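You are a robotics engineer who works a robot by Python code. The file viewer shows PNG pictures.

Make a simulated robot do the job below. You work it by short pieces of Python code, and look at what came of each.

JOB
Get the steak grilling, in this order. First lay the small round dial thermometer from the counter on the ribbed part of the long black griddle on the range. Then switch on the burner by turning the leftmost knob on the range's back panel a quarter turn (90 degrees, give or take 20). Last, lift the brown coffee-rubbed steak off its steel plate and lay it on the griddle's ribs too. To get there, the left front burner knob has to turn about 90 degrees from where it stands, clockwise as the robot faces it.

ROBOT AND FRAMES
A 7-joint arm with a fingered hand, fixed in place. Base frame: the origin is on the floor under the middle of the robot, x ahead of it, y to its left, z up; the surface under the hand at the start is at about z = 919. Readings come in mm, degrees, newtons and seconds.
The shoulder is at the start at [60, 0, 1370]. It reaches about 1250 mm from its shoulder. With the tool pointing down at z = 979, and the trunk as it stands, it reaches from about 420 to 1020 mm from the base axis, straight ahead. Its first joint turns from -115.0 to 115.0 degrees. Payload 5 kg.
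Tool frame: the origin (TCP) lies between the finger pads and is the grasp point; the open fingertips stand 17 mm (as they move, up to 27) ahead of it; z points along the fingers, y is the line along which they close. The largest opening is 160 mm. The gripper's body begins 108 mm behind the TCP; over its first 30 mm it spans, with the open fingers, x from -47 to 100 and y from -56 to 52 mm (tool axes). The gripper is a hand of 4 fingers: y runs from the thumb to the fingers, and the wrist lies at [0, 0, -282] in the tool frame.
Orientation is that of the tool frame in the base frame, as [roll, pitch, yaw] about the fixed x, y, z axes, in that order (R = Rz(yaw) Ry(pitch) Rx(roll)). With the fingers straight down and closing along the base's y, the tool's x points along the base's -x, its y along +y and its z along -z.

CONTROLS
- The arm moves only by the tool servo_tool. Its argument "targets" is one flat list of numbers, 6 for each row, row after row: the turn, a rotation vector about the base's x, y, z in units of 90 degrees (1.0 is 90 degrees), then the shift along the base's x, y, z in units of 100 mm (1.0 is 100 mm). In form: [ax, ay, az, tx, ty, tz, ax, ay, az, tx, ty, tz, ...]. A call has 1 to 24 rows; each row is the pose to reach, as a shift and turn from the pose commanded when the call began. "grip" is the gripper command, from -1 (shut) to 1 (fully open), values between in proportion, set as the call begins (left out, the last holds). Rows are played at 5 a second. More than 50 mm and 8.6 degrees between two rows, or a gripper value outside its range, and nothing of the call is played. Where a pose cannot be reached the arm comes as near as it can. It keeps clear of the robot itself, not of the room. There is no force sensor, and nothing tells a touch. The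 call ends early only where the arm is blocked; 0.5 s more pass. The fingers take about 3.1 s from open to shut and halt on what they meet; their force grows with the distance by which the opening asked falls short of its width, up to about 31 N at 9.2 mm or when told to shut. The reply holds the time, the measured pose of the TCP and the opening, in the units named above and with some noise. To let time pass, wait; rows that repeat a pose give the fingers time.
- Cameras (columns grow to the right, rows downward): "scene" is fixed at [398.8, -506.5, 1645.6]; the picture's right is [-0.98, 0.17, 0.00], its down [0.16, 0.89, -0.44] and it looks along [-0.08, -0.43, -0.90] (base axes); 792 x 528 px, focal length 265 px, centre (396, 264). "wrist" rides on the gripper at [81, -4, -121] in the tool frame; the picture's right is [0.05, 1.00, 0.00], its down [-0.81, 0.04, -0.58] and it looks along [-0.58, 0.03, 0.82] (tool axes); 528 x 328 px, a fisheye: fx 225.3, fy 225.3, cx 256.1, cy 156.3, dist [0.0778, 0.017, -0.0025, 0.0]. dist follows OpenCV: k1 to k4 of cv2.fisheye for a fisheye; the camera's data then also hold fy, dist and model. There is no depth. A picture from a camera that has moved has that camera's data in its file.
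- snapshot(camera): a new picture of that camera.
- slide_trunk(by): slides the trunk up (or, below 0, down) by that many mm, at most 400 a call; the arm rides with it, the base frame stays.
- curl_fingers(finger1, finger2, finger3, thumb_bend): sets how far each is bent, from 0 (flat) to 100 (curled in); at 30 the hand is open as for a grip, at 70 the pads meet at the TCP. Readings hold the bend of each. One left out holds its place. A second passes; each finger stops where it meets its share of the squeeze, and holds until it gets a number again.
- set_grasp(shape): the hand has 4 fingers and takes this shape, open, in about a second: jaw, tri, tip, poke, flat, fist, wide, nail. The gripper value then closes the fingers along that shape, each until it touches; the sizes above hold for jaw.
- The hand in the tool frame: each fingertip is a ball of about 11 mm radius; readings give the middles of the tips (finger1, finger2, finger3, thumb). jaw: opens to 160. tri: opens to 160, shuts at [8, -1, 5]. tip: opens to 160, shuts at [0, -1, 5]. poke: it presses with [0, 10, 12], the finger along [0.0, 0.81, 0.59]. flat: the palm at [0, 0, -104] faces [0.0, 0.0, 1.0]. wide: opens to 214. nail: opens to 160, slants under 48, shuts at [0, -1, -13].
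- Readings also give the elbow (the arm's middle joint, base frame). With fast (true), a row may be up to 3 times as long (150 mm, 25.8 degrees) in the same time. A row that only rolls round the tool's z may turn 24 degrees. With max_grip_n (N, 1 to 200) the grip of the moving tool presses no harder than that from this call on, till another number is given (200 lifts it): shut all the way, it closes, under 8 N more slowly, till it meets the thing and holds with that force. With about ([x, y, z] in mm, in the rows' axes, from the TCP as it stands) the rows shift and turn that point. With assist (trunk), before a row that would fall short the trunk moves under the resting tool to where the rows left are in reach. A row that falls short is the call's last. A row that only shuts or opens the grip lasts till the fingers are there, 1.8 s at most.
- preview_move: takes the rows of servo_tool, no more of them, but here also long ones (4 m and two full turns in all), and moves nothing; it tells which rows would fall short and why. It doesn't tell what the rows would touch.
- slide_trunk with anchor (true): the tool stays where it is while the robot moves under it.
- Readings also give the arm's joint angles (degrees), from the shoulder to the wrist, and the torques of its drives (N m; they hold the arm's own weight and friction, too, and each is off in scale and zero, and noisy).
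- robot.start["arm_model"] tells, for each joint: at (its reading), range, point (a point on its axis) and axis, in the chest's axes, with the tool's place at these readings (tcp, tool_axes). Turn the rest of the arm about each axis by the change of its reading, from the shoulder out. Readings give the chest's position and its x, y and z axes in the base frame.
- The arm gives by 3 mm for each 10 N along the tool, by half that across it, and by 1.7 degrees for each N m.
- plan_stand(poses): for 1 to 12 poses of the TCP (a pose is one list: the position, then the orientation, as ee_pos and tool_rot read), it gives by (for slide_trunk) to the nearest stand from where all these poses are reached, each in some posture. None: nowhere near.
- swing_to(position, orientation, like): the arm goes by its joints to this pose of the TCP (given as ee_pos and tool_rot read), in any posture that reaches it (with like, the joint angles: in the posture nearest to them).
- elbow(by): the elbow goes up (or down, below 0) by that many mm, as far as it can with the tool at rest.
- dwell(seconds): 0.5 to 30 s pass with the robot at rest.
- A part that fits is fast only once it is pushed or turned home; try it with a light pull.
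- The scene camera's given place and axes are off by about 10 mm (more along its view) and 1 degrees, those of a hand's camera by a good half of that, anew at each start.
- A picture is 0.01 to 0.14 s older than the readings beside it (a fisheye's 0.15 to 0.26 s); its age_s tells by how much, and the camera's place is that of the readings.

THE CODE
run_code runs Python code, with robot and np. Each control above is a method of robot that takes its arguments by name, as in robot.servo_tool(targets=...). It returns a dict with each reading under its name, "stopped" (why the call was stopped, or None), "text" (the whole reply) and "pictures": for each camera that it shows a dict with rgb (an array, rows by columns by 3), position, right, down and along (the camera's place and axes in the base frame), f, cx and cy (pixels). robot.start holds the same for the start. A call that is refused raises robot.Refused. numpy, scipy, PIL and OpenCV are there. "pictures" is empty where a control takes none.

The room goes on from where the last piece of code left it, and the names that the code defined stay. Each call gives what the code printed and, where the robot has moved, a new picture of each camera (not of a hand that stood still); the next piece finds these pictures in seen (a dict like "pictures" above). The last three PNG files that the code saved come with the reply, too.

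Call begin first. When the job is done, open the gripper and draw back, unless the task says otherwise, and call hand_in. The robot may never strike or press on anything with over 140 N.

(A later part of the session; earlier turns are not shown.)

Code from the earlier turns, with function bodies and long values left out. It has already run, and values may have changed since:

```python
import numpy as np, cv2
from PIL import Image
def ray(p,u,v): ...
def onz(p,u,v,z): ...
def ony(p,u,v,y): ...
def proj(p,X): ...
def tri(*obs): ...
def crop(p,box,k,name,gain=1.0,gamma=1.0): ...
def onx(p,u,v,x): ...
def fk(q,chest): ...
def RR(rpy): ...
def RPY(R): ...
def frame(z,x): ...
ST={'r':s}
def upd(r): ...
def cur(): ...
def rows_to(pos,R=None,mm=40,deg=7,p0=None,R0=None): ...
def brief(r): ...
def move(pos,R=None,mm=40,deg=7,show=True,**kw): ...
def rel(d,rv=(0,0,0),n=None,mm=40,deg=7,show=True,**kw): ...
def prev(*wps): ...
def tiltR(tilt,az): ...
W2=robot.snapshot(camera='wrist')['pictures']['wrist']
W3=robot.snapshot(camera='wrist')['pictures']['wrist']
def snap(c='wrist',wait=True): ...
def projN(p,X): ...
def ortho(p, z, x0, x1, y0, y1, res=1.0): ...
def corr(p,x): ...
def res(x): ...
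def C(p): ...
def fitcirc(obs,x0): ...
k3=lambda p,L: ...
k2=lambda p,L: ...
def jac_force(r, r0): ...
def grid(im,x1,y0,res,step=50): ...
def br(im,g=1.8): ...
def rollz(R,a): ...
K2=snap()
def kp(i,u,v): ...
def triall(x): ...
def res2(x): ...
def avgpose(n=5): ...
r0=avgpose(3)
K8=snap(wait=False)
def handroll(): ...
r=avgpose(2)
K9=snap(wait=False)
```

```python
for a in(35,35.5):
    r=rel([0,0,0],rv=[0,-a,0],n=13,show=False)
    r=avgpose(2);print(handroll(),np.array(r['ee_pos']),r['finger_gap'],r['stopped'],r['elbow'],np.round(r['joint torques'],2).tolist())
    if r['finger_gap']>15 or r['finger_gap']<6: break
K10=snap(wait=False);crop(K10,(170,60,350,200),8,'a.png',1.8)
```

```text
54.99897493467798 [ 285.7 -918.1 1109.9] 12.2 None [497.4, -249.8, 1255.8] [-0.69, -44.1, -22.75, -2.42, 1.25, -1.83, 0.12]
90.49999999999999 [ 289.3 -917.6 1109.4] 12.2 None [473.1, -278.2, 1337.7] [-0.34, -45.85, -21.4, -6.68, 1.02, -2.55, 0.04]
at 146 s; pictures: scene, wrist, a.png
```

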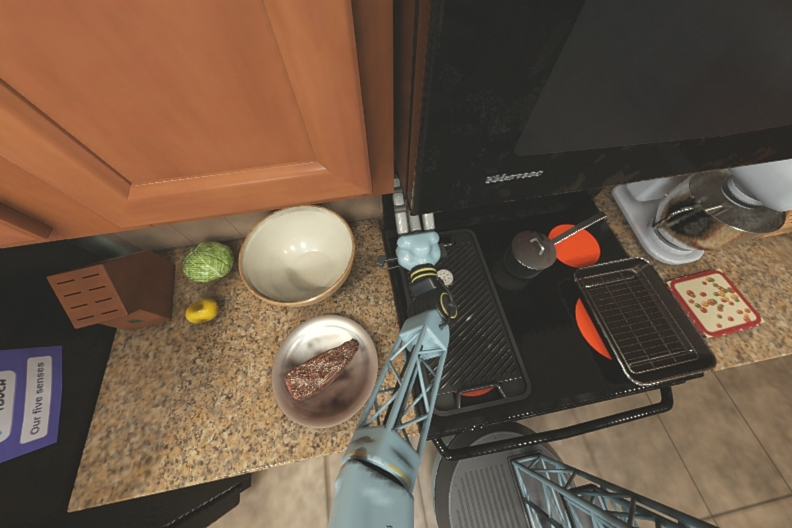

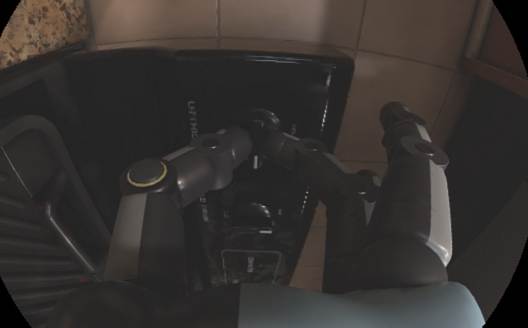

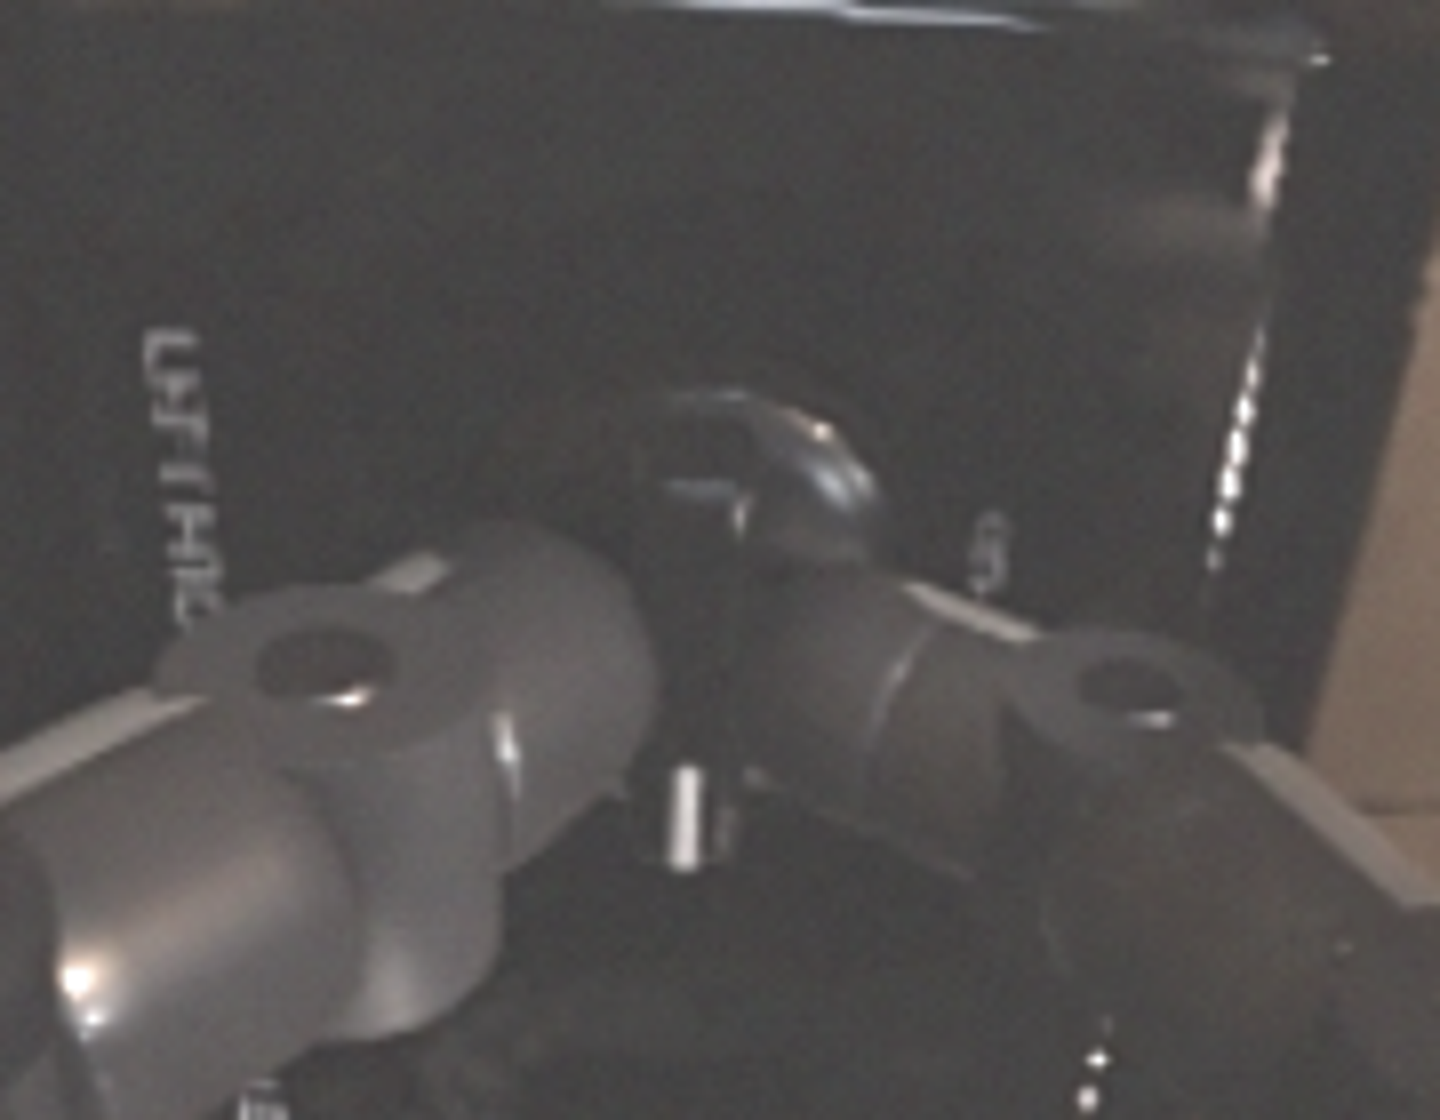

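```python
r=rel([0,1,0],n=4,grip=-0.55)
r=rel([0,55,0],n=6)
K11=snap()
def orthoy(p,y,x0,x1,z0,z1,res):
    xs=np.arange(x1,x0,-res);zs=np.arange(z1,z0,-res)
    X,Z=np.meshgrid(xs,zs);uv=projN(p,np.stack([X,np.full_like(X,y),Z],-1)).astype(np.float32)
    return cv2.remap(p['rgb'],uv[...,0],uv[...,1],cv2.INTER_CUBIC)
def knobangle(p):
    im=orthoy(C(p),-928.4,258.4,318.4,1081,1141,0.2);g=im.astype(float).mean(2)
    return im
a=orthoy(C(K2),-928.4,160,350,1050,1170,0.2);b=orthoy(C(K11),-928.4,160,350,1050,1170,0.2)
Image.fromarray(br(np.vstack([a,b]),2.5)).save('a.png')
```

```text
t 148.1 pos [288.2, -918.5, 1111.4] rot [89.9, -0.5, 0.0] gap 37.2 q [29.6, 80.4, -60.7, 98.0, 30.9, -43.7, 44.0] elbow [474.4, -279.5, 1338.3] chest z 1274.3 stopped None
t 149.8 pos [289.5, -864.6, 1110.6] rot [89.9, -0.6, 0.0] gap 37.3 q [25.1, 78.6, -59.8, 106.2, 31.4, -47.6, 44.7] elbow [492.8, -244.5, 1352.2] chest z 1274.3 stopped None
at 150 s; pictures: scene, wrist, a.png
```

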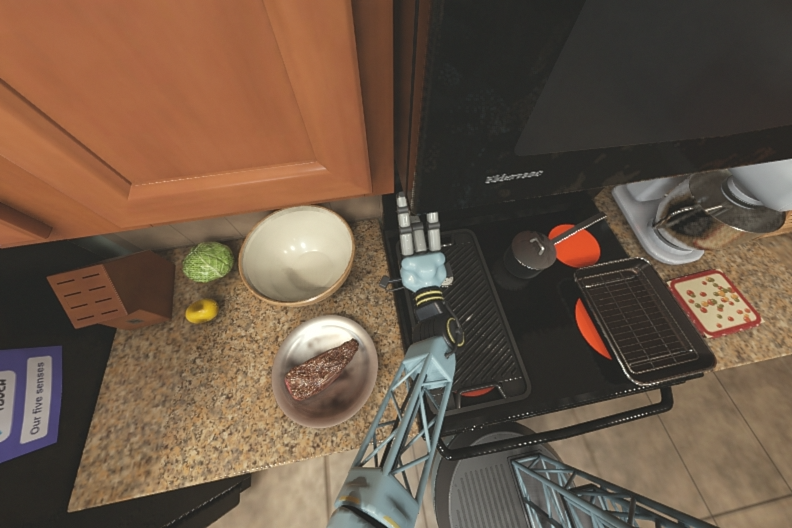

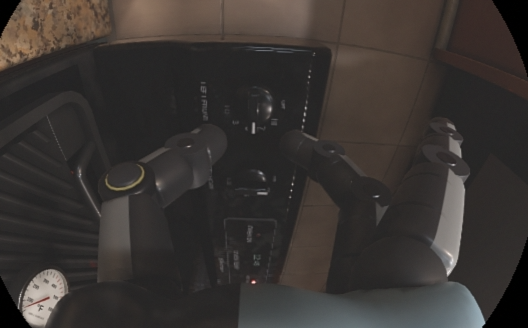

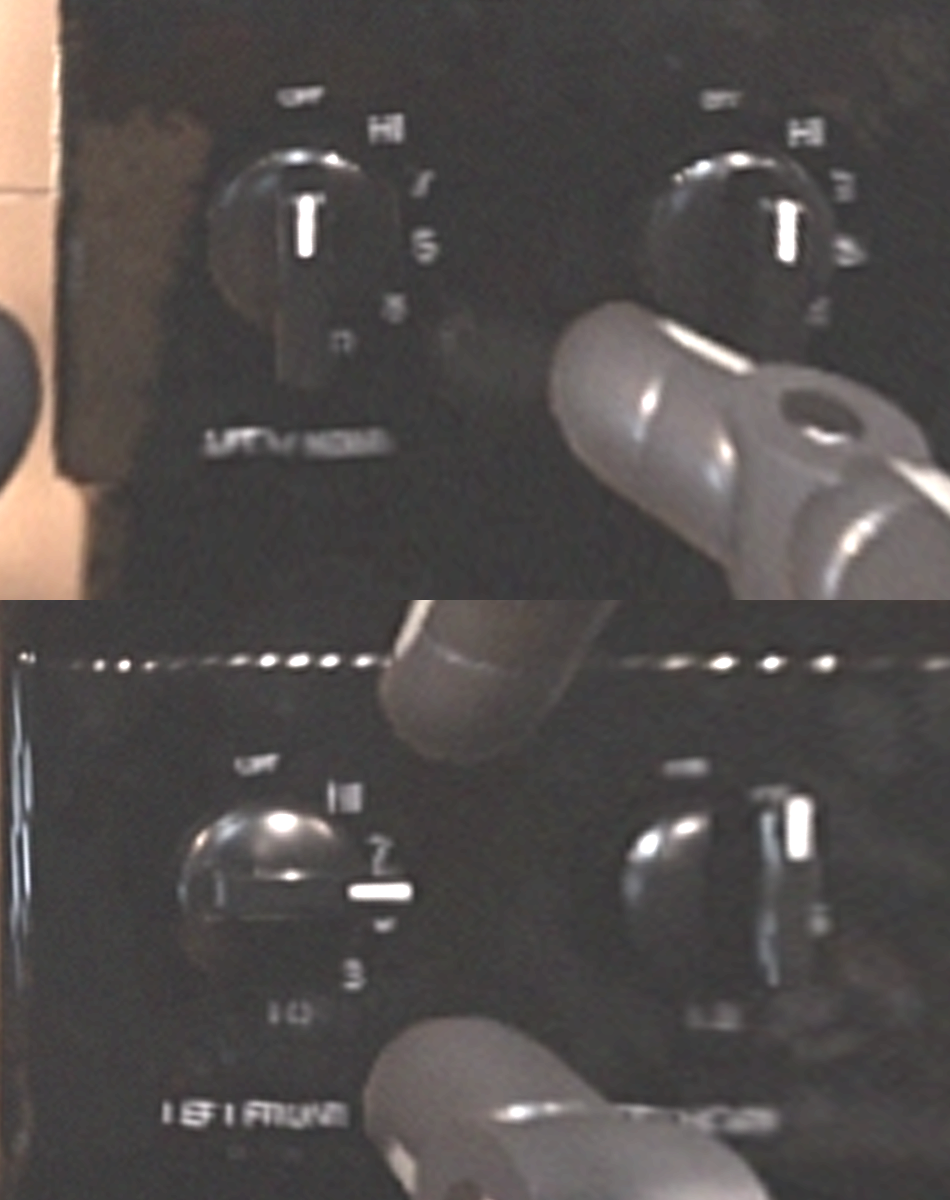

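```python
Ra=rollz(tiltR(60,-80),-80)
Rs=frame([0,0,-1],[np.cos(np.radians(24)),np.sin(np.radians(24)),0])
prev(([300,-720,1120],cur()[1]),([380,-640,1110],Ra),([570,-570,1080],Rs))
move([300,-740,1120],None,mm=30)
r=upd(robot.set_grasp(shape='jaw'))
move([380,-640,1110],Ra,mm=30,deg=6)
move([570,-570,1080],Rs,mm=30,deg=6)
T1=snap();crop(T1,(0,0,528,328),3,'a.png')
```

```text
every row is in reach
fingertips at the last pose, as now bent (base frame): [[646.0, -671.0, 1095.0], [580.0, -595.0, 1074.0], [592.0, -695.0, 1094.0], [556.0, -540.0, 1076.0]]
t 151.7 pos [298.1, -738.6, 1120.1] rot [90.0, -0.6, 0.1] gap 37.3 q [13.4, 75.2, -58.8, 122.8, 34.6, -52.9, 46.0] elbow [526.6, -149.0, 1378.6] chest z 1273.9 stopped None
t 154.6 pos [380.2, -638.4, 1110.7] rot [120.5, -8.5, 5.0] gap 159.7 q [11.6, 46.1, -52.1, 129.8, 3.5, -33.1, 49.7] elbow [425.1, -111.2, 1600.7] chest z 1274.4 stopped None
t 157.4 pos [570.1, -571.7, 1077.7] rot [179.7, -0.2, 23.9] gap 159.7 q [52.6, 43.4, 6.7, 84.6, -5.8, 52.1, 21.9] elbow [290.7, -293.4, 1607.4] chest z 1273.9 stopped None
at 158 s; pictures: scene, wrist, a.png
```

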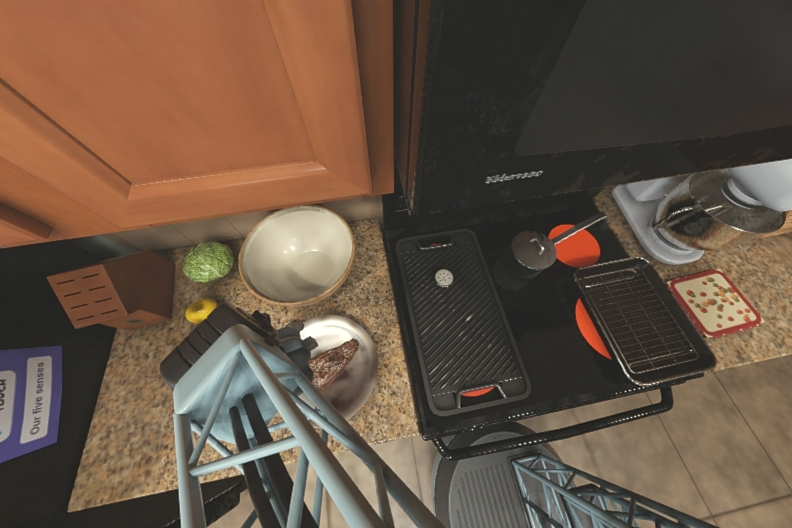

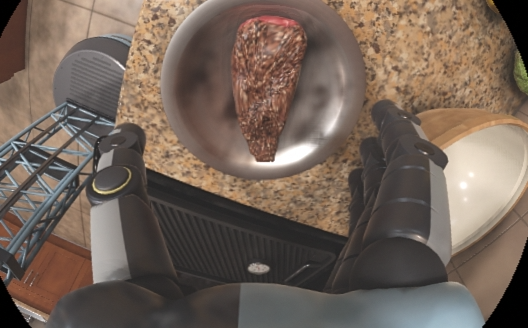

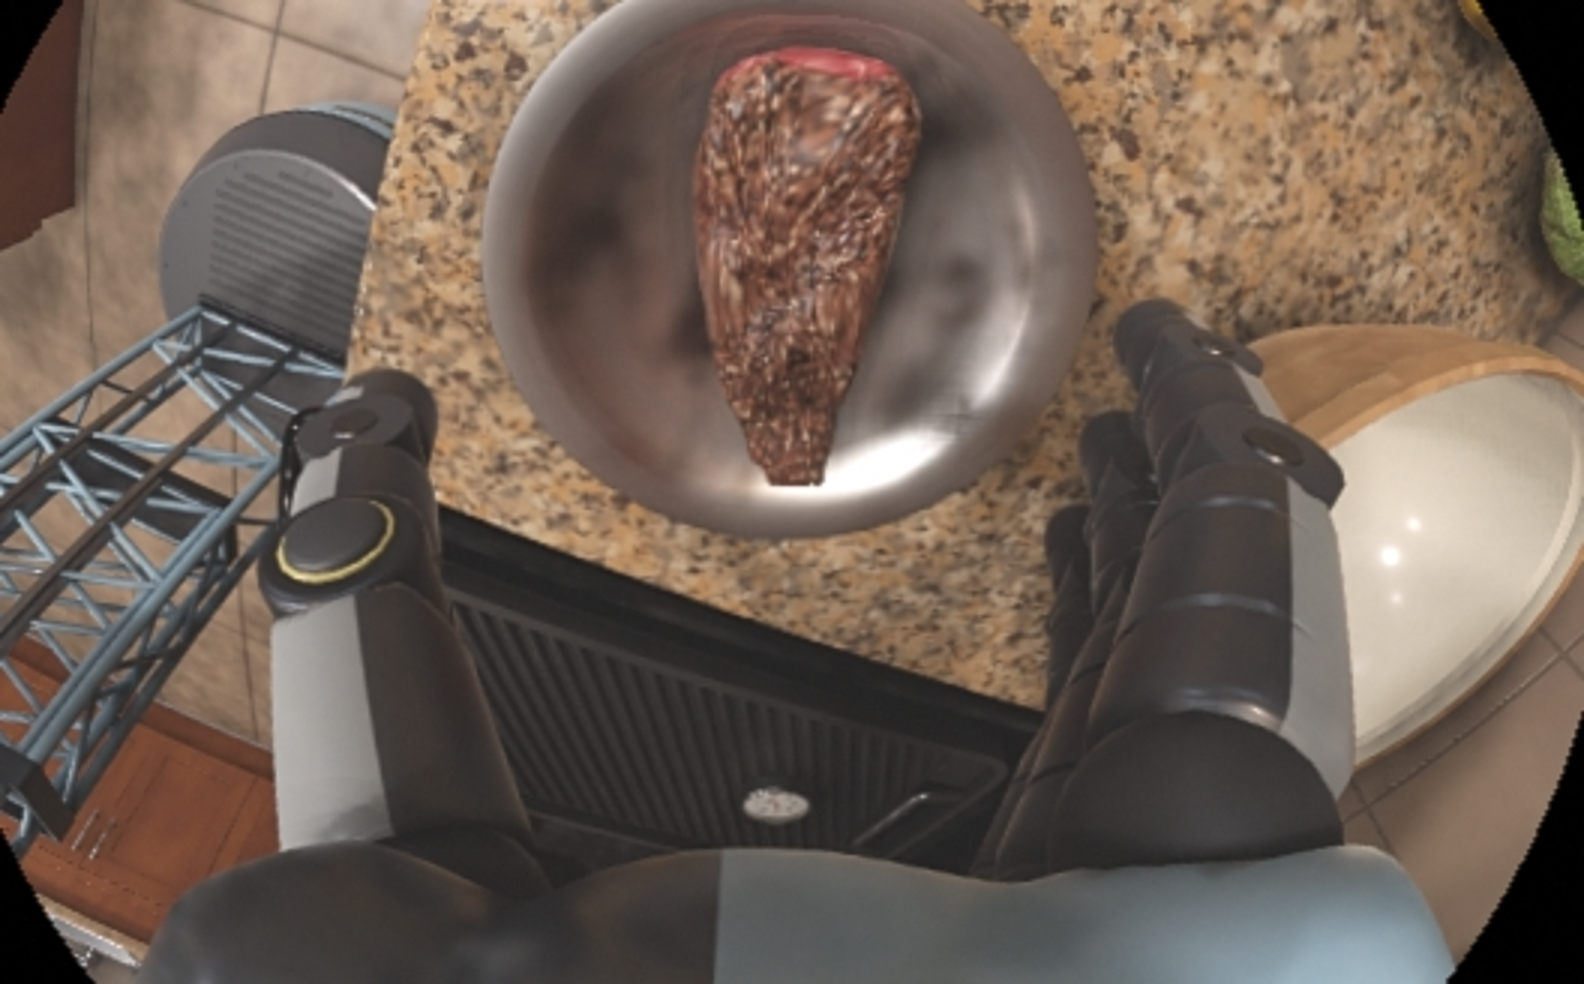

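```python
move([585,-520,1040],Rs,mm=30)
T2=snap()
ims=[grid(ortho(C(p),940,420,720,-740,-450,0.58)[0],720,-740,0.58) for p in(W2,T1,T2)]
Image.fromarray(np.hstack(ims)).save('a.png')
for (cx,cy) in[(630,-568),(600,-582),(570,-594),(540,-608),(510,-624)]:
    best=[]
    for z in np.arange(915,965,1.0):
        g=[cv2.cvtColor(ortho(C(p),z,cx-16,cx+16,cy-16,cy+16,0.8)[0],cv2.COLOR_RGB2GRAY).astype(float) for p in(W2,T1,T2,W3)]
        g=[cv2.GaussianBlur(a,(0,0),1.2)-cv2.GaussianBlur(a,(0,0),7) for a in g]
        cc=np.corrcoef([a.ravel() for a in g]);best.append((round(cc[0,1],2),round(cc[1,2],2),round(cc[0,2],2),z))
    b=np.array(best);print(cx,cy,[(b[b[:,k].argmax(),3],b[:,k].max()) for k in range(3)])
crop(T2,(150,0,450,200),5,'b.png')
```

```text
t 159.2 pos [585.5, -520.1, 1040.6] rot [-179.7, 0.0, 23.8] gap 159.7 q [49.8, 43.7, 7.4, 89.8, -6.9, 47.2, 26.3] elbow [306.5, -285.1, 1608.5] chest z 1274.6 stopped None
630 -568 [(np.float64(964.0), np.float64(0.21)), (np.float64(948.0), np.float64(0.73)), (np.float64(957.0), np.float64(0.18))]
600 -582 [(np.float64(936.0), np.float64(0.37)), (np.float64(947.0), np.float64(0.73)), (np.float64(944.0), np.float64(0.29))]
570 -594 [(np.float64(915.0), np.float64(0.12)), (np.float64(945.0), np.float64(0.74)), (np.float64(915.0), np.float64(0.24))]
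540 -608 [(np.float64(935.0), np.float64(0.12)), (np.float64(948.0), np.float64(0.74)), (np.float64(923.0), np.float64(0.15))]
510 -624 [(np.float64(949.0), np.float64(0.16)), (np.float64(942.0), np.float64(0.75)), (np.float64(962.0), np.float64(0.27))]
at 160 s; pictures: scene, wrist, a.png, b.png
```

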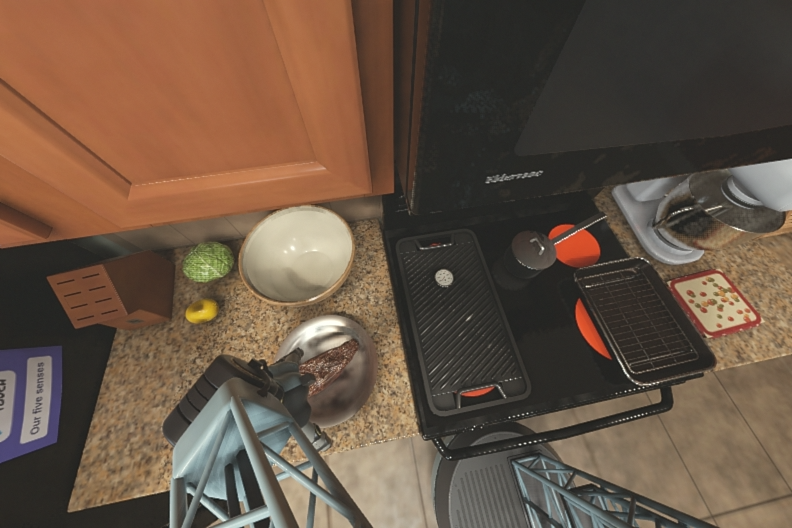

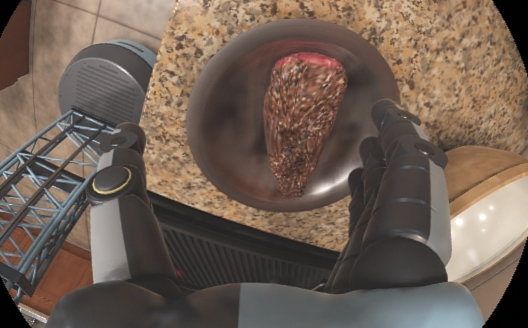

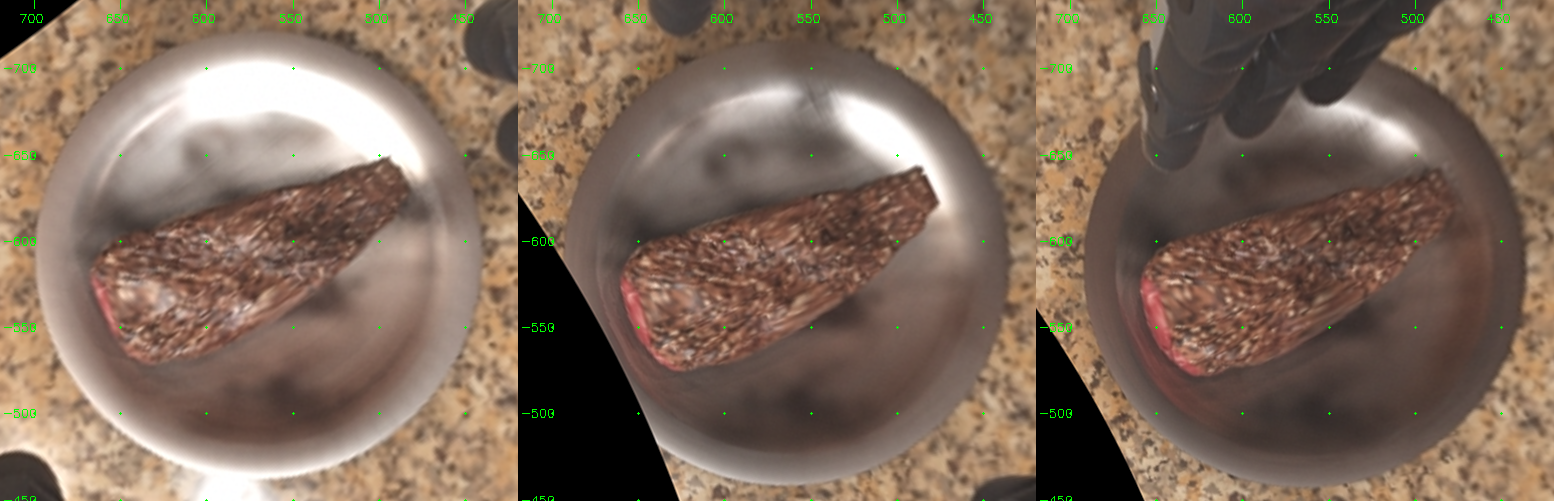

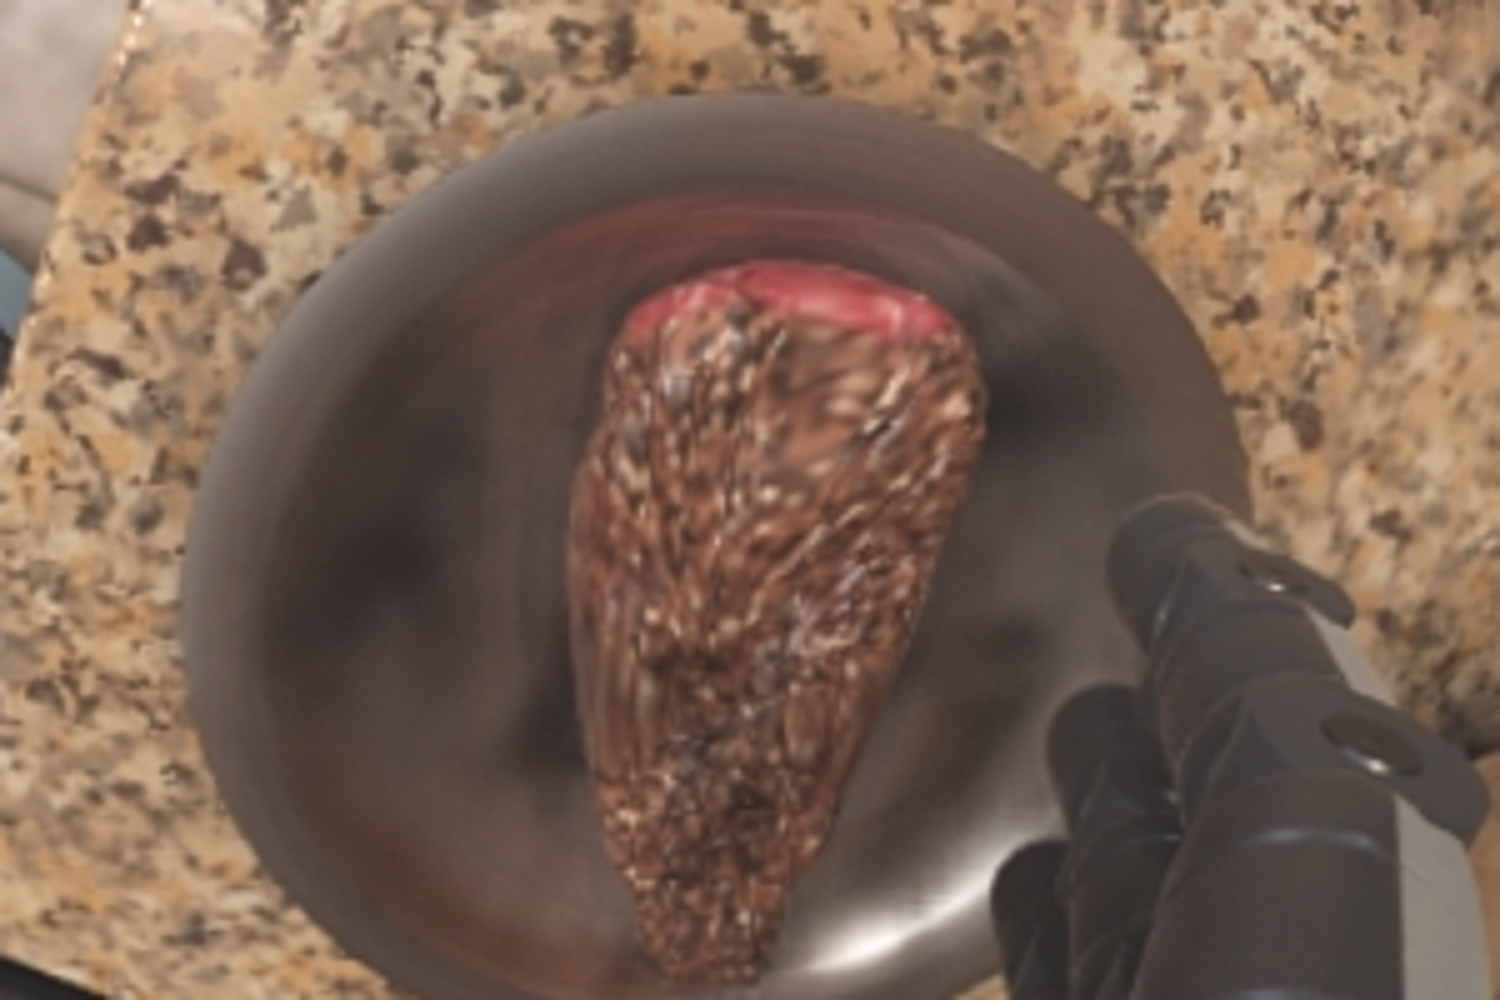

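```python
Rs=frame([0,0,-1],[np.cos(np.radians(20)),np.sin(np.radians(20)),0])
move([582,-580,1000],Rs,mm=15,grip=0.32)
move([582,-580,975],Rs,mm=12)
T3=snap();print(ST['r']['fingertips'],ST['r']['finger_gap'])
im=grid(ortho(C(T3),932,420,720,-740,-450,0.33)[0],720,-740,0.33)
p0,R0=cur()
for t in ST['r']['fingertips']:
    X=p0+R0@np.array(t);cv2.circle(im,(int((720-X[0])/0.33),int((X[1]+740)/0.33)),33,(0,255,255),2)
Image.fromarray(im).save('a.png')
```

```text
t 161.1 pos [582.2, -578.9, 1000.0] rot [180.0, 0.3, 20.3] gap 109.5 q [51.3, 50.3, 5.5, 82.4, -6.2, 47.8, 26.3] elbow [321.4, -315.1, 1561.8] chest z 1274.6 stopped None
t 162.2 pos [582.1, -580.8, 976.0] rot [-179.7, -0.2, 19.7] gap 105.1 q [51.5, 52.1, 5.5, 82.3, -5.7, 45.9, 26.2] elbow [328.9, -326.8, 1549.8] chest z 1275.9 stopped None
[[30.0, 62.7, 6.1], [0.2, 62.7, 5.9], [-30.3, 62.8, 5.8], [-0.1, -65.2, 4.2]] 105.1
at 163 s; pictures: scene, wrist, a.png
```

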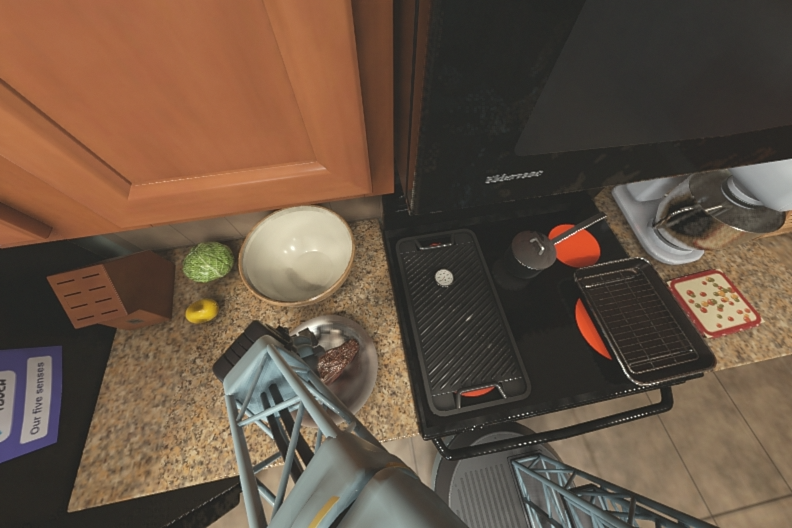

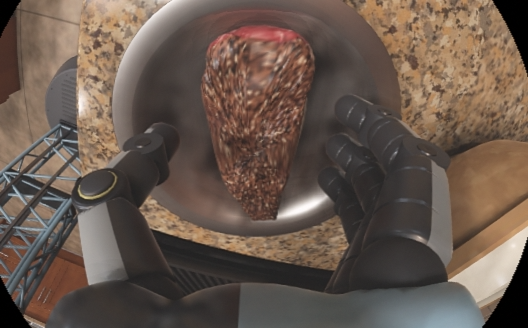

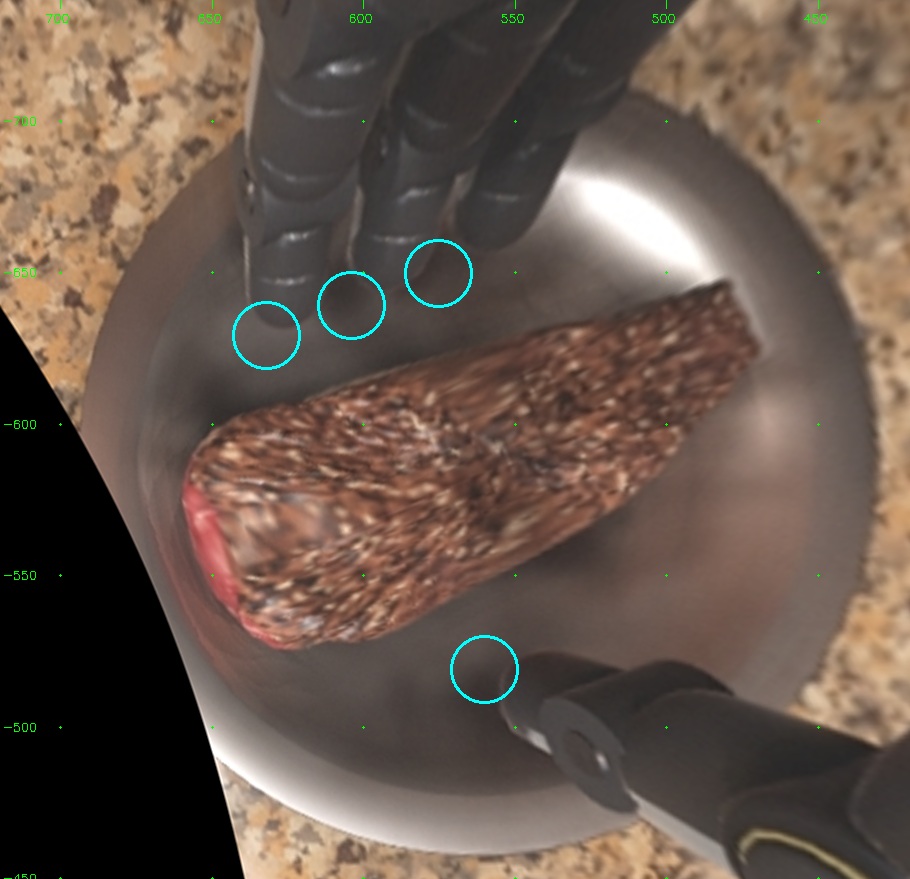

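```python
move([578,-581.5,946],Rs,mm=8)
r0=avgpose(2);print(np.array(r0['ee_pos']))
for i in range(8):
    rel([0,0,-2],show=False);r=upd(robot.dwell(seconds=0.5));f=jac_force(r,r0)
    print(r['ee_pos'],r['finger_gap'],f)
    if f[2]>2.0: break
```

```text
t 163.8 pos [577.2, -580.5, 946.9] rot [180.0, -0.1, 19.9] gap 105.1 q [51.5, 54.1, 5.1, 82.7, -5.9, 43.5, 25.8] elbow [329.9, -335.0, 1533.9] chest z 1275.9 stopped None
[ 577.4 -580.5  946.7]
[577.3, -579.7, 944.3] 105.1 [ 0.4 -0.4 -0.3]
[578.0, -580.4, 943.0] 105.1 [ 0.6 -0.9 -1. ]
[578.5, -579.2, 940.1] 105.1 [ 0.5 -0.5 -0.4]
[576.5, -579.1, 938.7] 105.1 [-0.  -0.5 -0.1]
[577.9, -578.8, 936.4] 105.0 [-0.  -0.4 -0. ]
[578.0, -579.2, 935.9] 104.7 [ 0.7 -0.3  1.8]
[577.5, -578.6, 935.1] 104.7 [-0.   0.1  6.7]
at 172 s; pictures: scene, wrist
```

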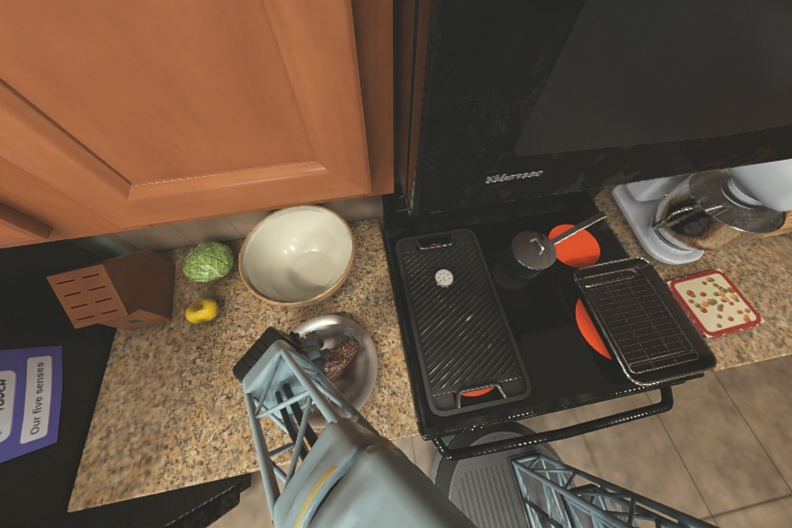

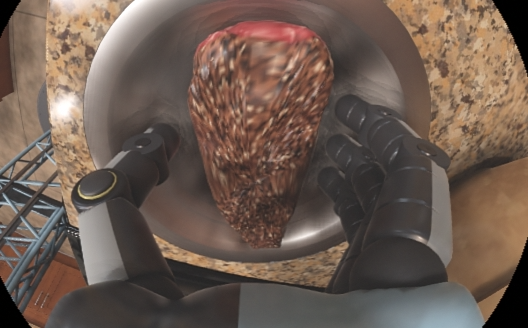

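```python
rel([0,-1,4.2],show=False);r=upd(robot.dwell(seconds=0.5));print(r['ee_pos'],jac_force(r,r0))
r=rel([0,0,0],n=8,grip=-1,max_grip_n=20)
r=avgpose(2);print(np.array(r['ee_pos']),r['finger_gap'],r['fingertips'],jac_force(r,r0))
T4=snap(wait=False)
r=rel([0,0,20],n=6)
r=avgpose(2);print(np.array(r['ee_pos']),r['finger_gap'],r['fingertips'],jac_force(r,r0))
T5=snap(wait=False)
Image.fromarray(np.vstack([T4['rgb'],T5['rgb']])).resize((1056,1312),Image.BICUBIC).save('a.png')
```

```text
[578.0, -580.6, 935.6] [-0.   0.2  0.6]
t 176.4 pos [578.5, -581.9, 937.7] rot [179.8, 0.0, 20.1] gap 65.5 q [51.3, 54.9, 4.8, 82.3, -5.9, 42.8, 25.8] elbow [333.2, -337.3, 1527.7] chest z 1275.0 stopped None
[ 578.4 -581.7  937.4] 59.8 [[29.4, 27.1, 6.9], [0.1, 24.9, 7.1], [-30.3, 22.1, 6.7], [0.2, -63.9, 3.7]] [ 0.5 -2.5  2.6]
t 179.2 pos [577.7, -579.5, 957.0] rot [179.8, -0.1, 20.0] gap 46.6 q [51.3, 53.2, 4.8, 82.9, -5.6, 43.9, 25.6] elbow [328.6, -329.5, 1542.9] chest z 1275.0 stopped None
[ 577.7 -579.7  956.7] 43.8 [[30.2, 12.7, 5.7], [-0.3, 10.8, 5.8], [-30.4, 8.0, 6.1], [0.0, -58.3, 4.2]] [ 0.2 -0.2 -2.8]
at 180 s; pictures: scene, wrist, a.png
```

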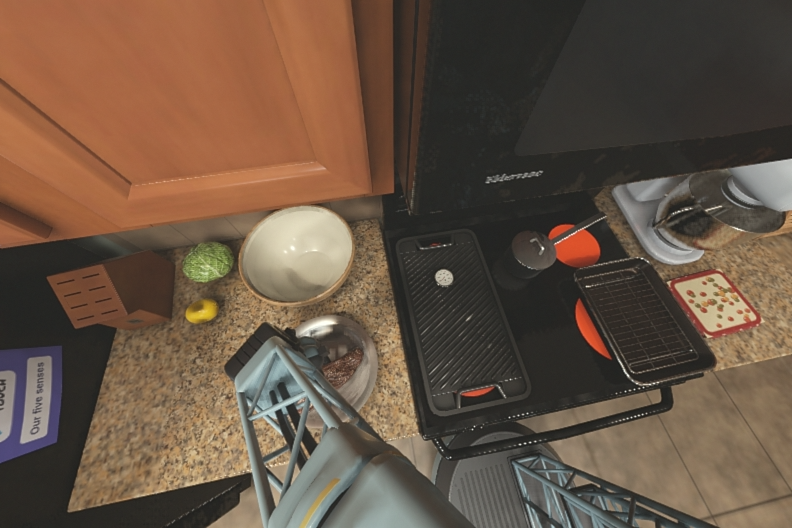

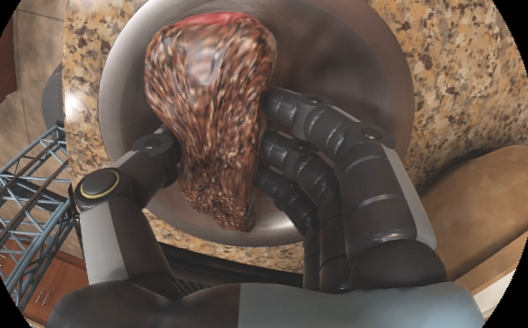

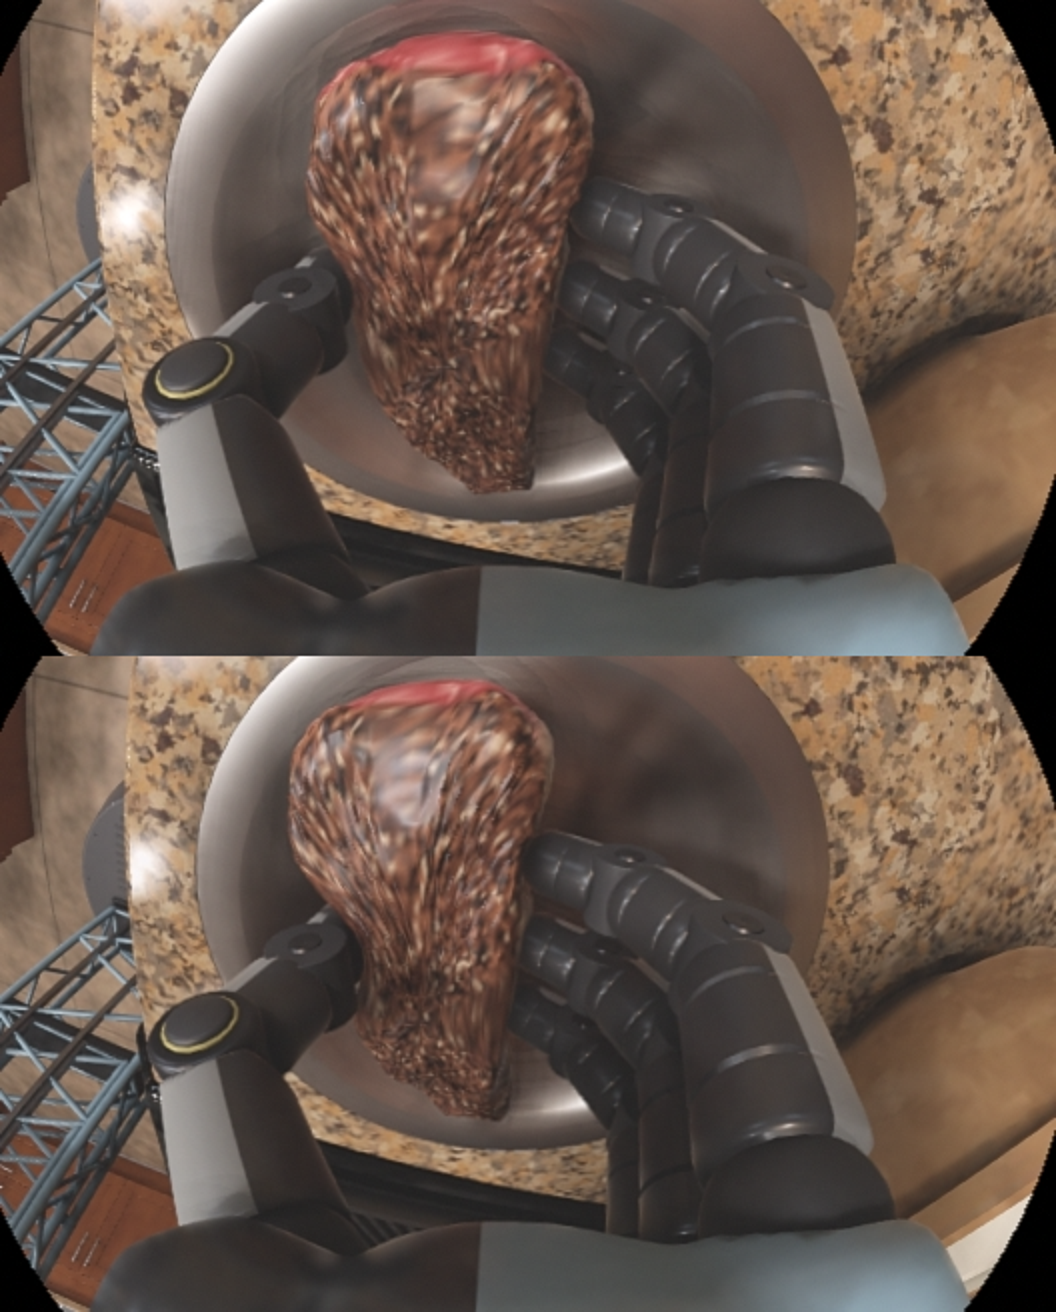

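```python
r=rel([0,0,0],n=1,max_grip_n=10,show=False);print(r['finger_gap'],r['fingertips'])
for i in range(4):
    r=upd(robot.dwell(seconds=0.6));print(r['finger_gap'],r['fingertips'],jac_force(r,r0))
T6=snap(wait=False);crop(T6,(0,0,528,328),3,'a.png')
```

```text
43.9 [[29.6, 13.0, 7.2], [0.5, 10.9, 6.9], [-29.6, 8.5, 7.2], [-0.3, -59.3, 3.8]]
45.3 [[30.3, 14.4, 7.0], [0.1, 12.2, 7.5], [-29.5, 9.1, 7.1], [0.2, -59.7, 4.3]] [ 0.  -0.5 -2.9]
44.9 [[30.3, 14.4, 7.0], [0.1, 12.2, 7.5], [-29.5, 9.1, 7.1], [0.2, -59.7, 4.3]] [ 0.2 -0.4 -2.8]
44.9 [[30.3, 14.4, 7.0], [0.1, 12.2, 7.5], [-29.5, 9.1, 7.1], [0.2, -59.7, 4.3]] [-0.1 -0.4 -2.8]
44.9 [[30.3, 14.4, 7.0], [0.1, 12.2, 7.5], [-29.5, 9.1, 7.1], [0.2, -59.7, 4.3]] [ 0.  -0.5 -3. ]
at 183 s; pictures: scene, wrist, a.png
```

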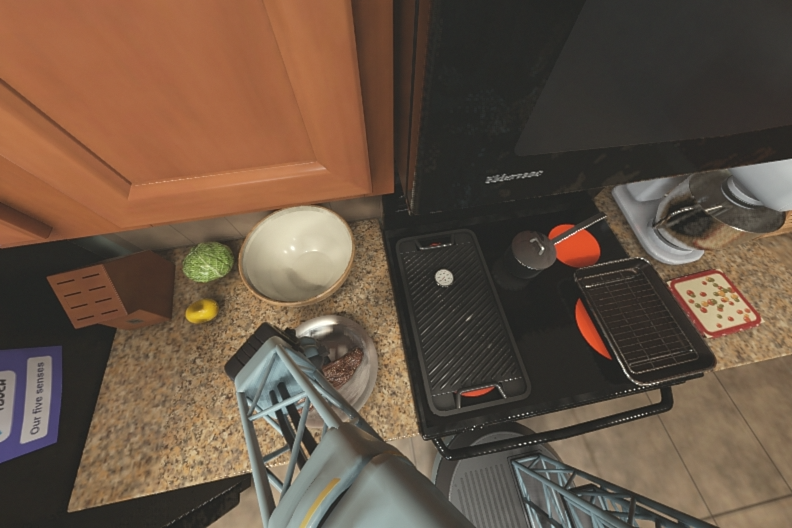

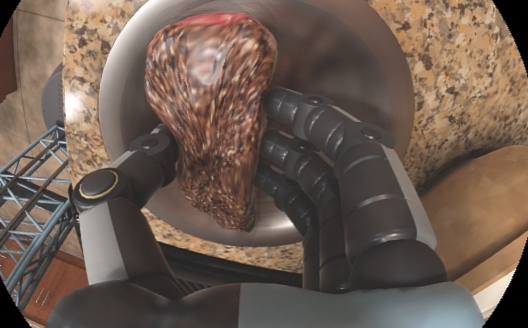

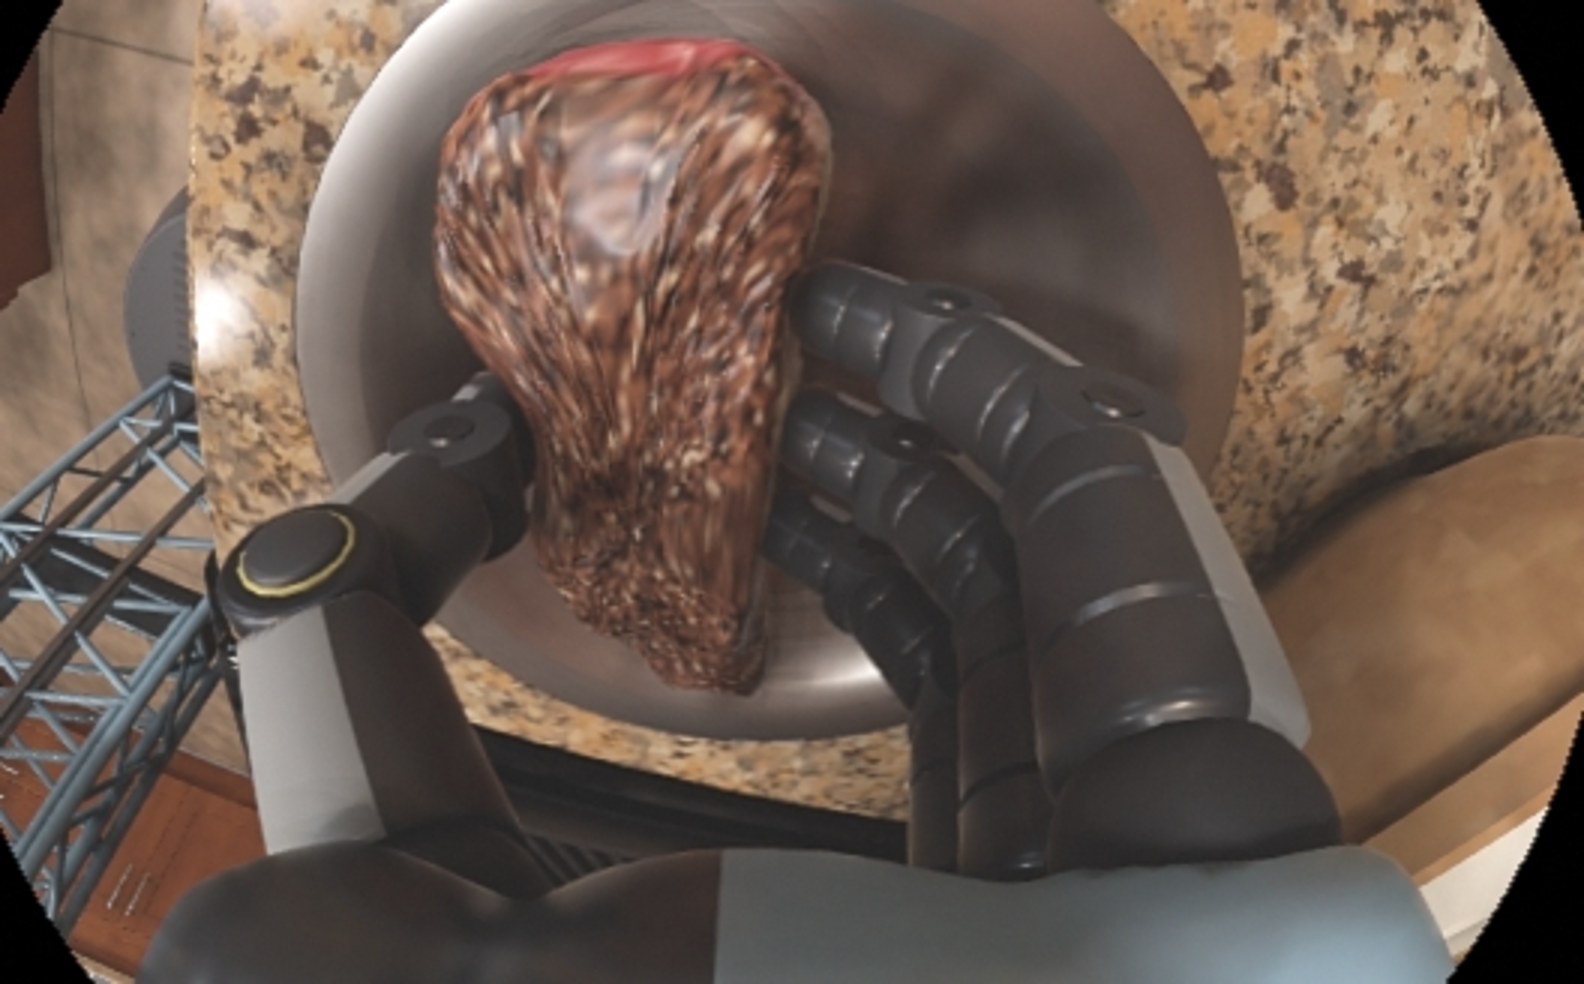

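```python
Rq=frame([0,0,-1],[np.cos(np.radians(-35)),np.sin(np.radians(-35)),0])
prev(([578,-580,1005],Rs),([185,-622,1005],Rq),([185,-622,953],Rq))
r=move([578,-580,1005],Rs,mm=8)
r=upd(robot.dwell(seconds=0.5));print(r['finger_gap'],r['fingertips'])
if r['finger_gap']>35:
    r=move([185,-622,1005],Rq,mm=17,deg=3)
T7=snap();print(ST['r']['finger_gap'],ST['r']['fingertips']);crop(T7,(0,0,528,328),3,'a.png',1.4)
```

```text
every row is in reach
fingertips at the last pose, as now bent (base frame): [[201.0, -652.0, 946.0], [178.0, -633.0, 946.0], [155.0, -613.0, 946.0], [219.0, -574.0, 949.0]]
t 185.2 pos [577.6, -580.0, 1005.1] rot [179.8, -0.1, 20.0] gap 44.9 q [52.0, 49.5, 5.8, 83.1, -5.9, 47.6, 25.8] elbow [312.7, -315.9, 1565.2] chest z 1273.0 stopped None
44.9 [[30.3, 14.4, 7.0], [0.1, 12.2, 7.5], [-29.5, 9.1, 7.1], [0.2, -59.7, 4.3]]
t 191.0 pos [185.3, -622.5, 1005.7] rot [-179.8, 0.1, -35.0] gap 44.9 q [73.6, 37.9, -6.6, 107.9, 7.3, 34.8, 40.1] elbow [155.0, -327.5, 1641.9] chest z 1274.3 stopped None
44.9 [[30.3, 14.4, 7.0], [0.1, 12.2, 7.5], [-29.5, 9.1, 7.1], [0.2, -59.7, 4.3]]
at 192 s; pictures: scene, wrist, a.png
```

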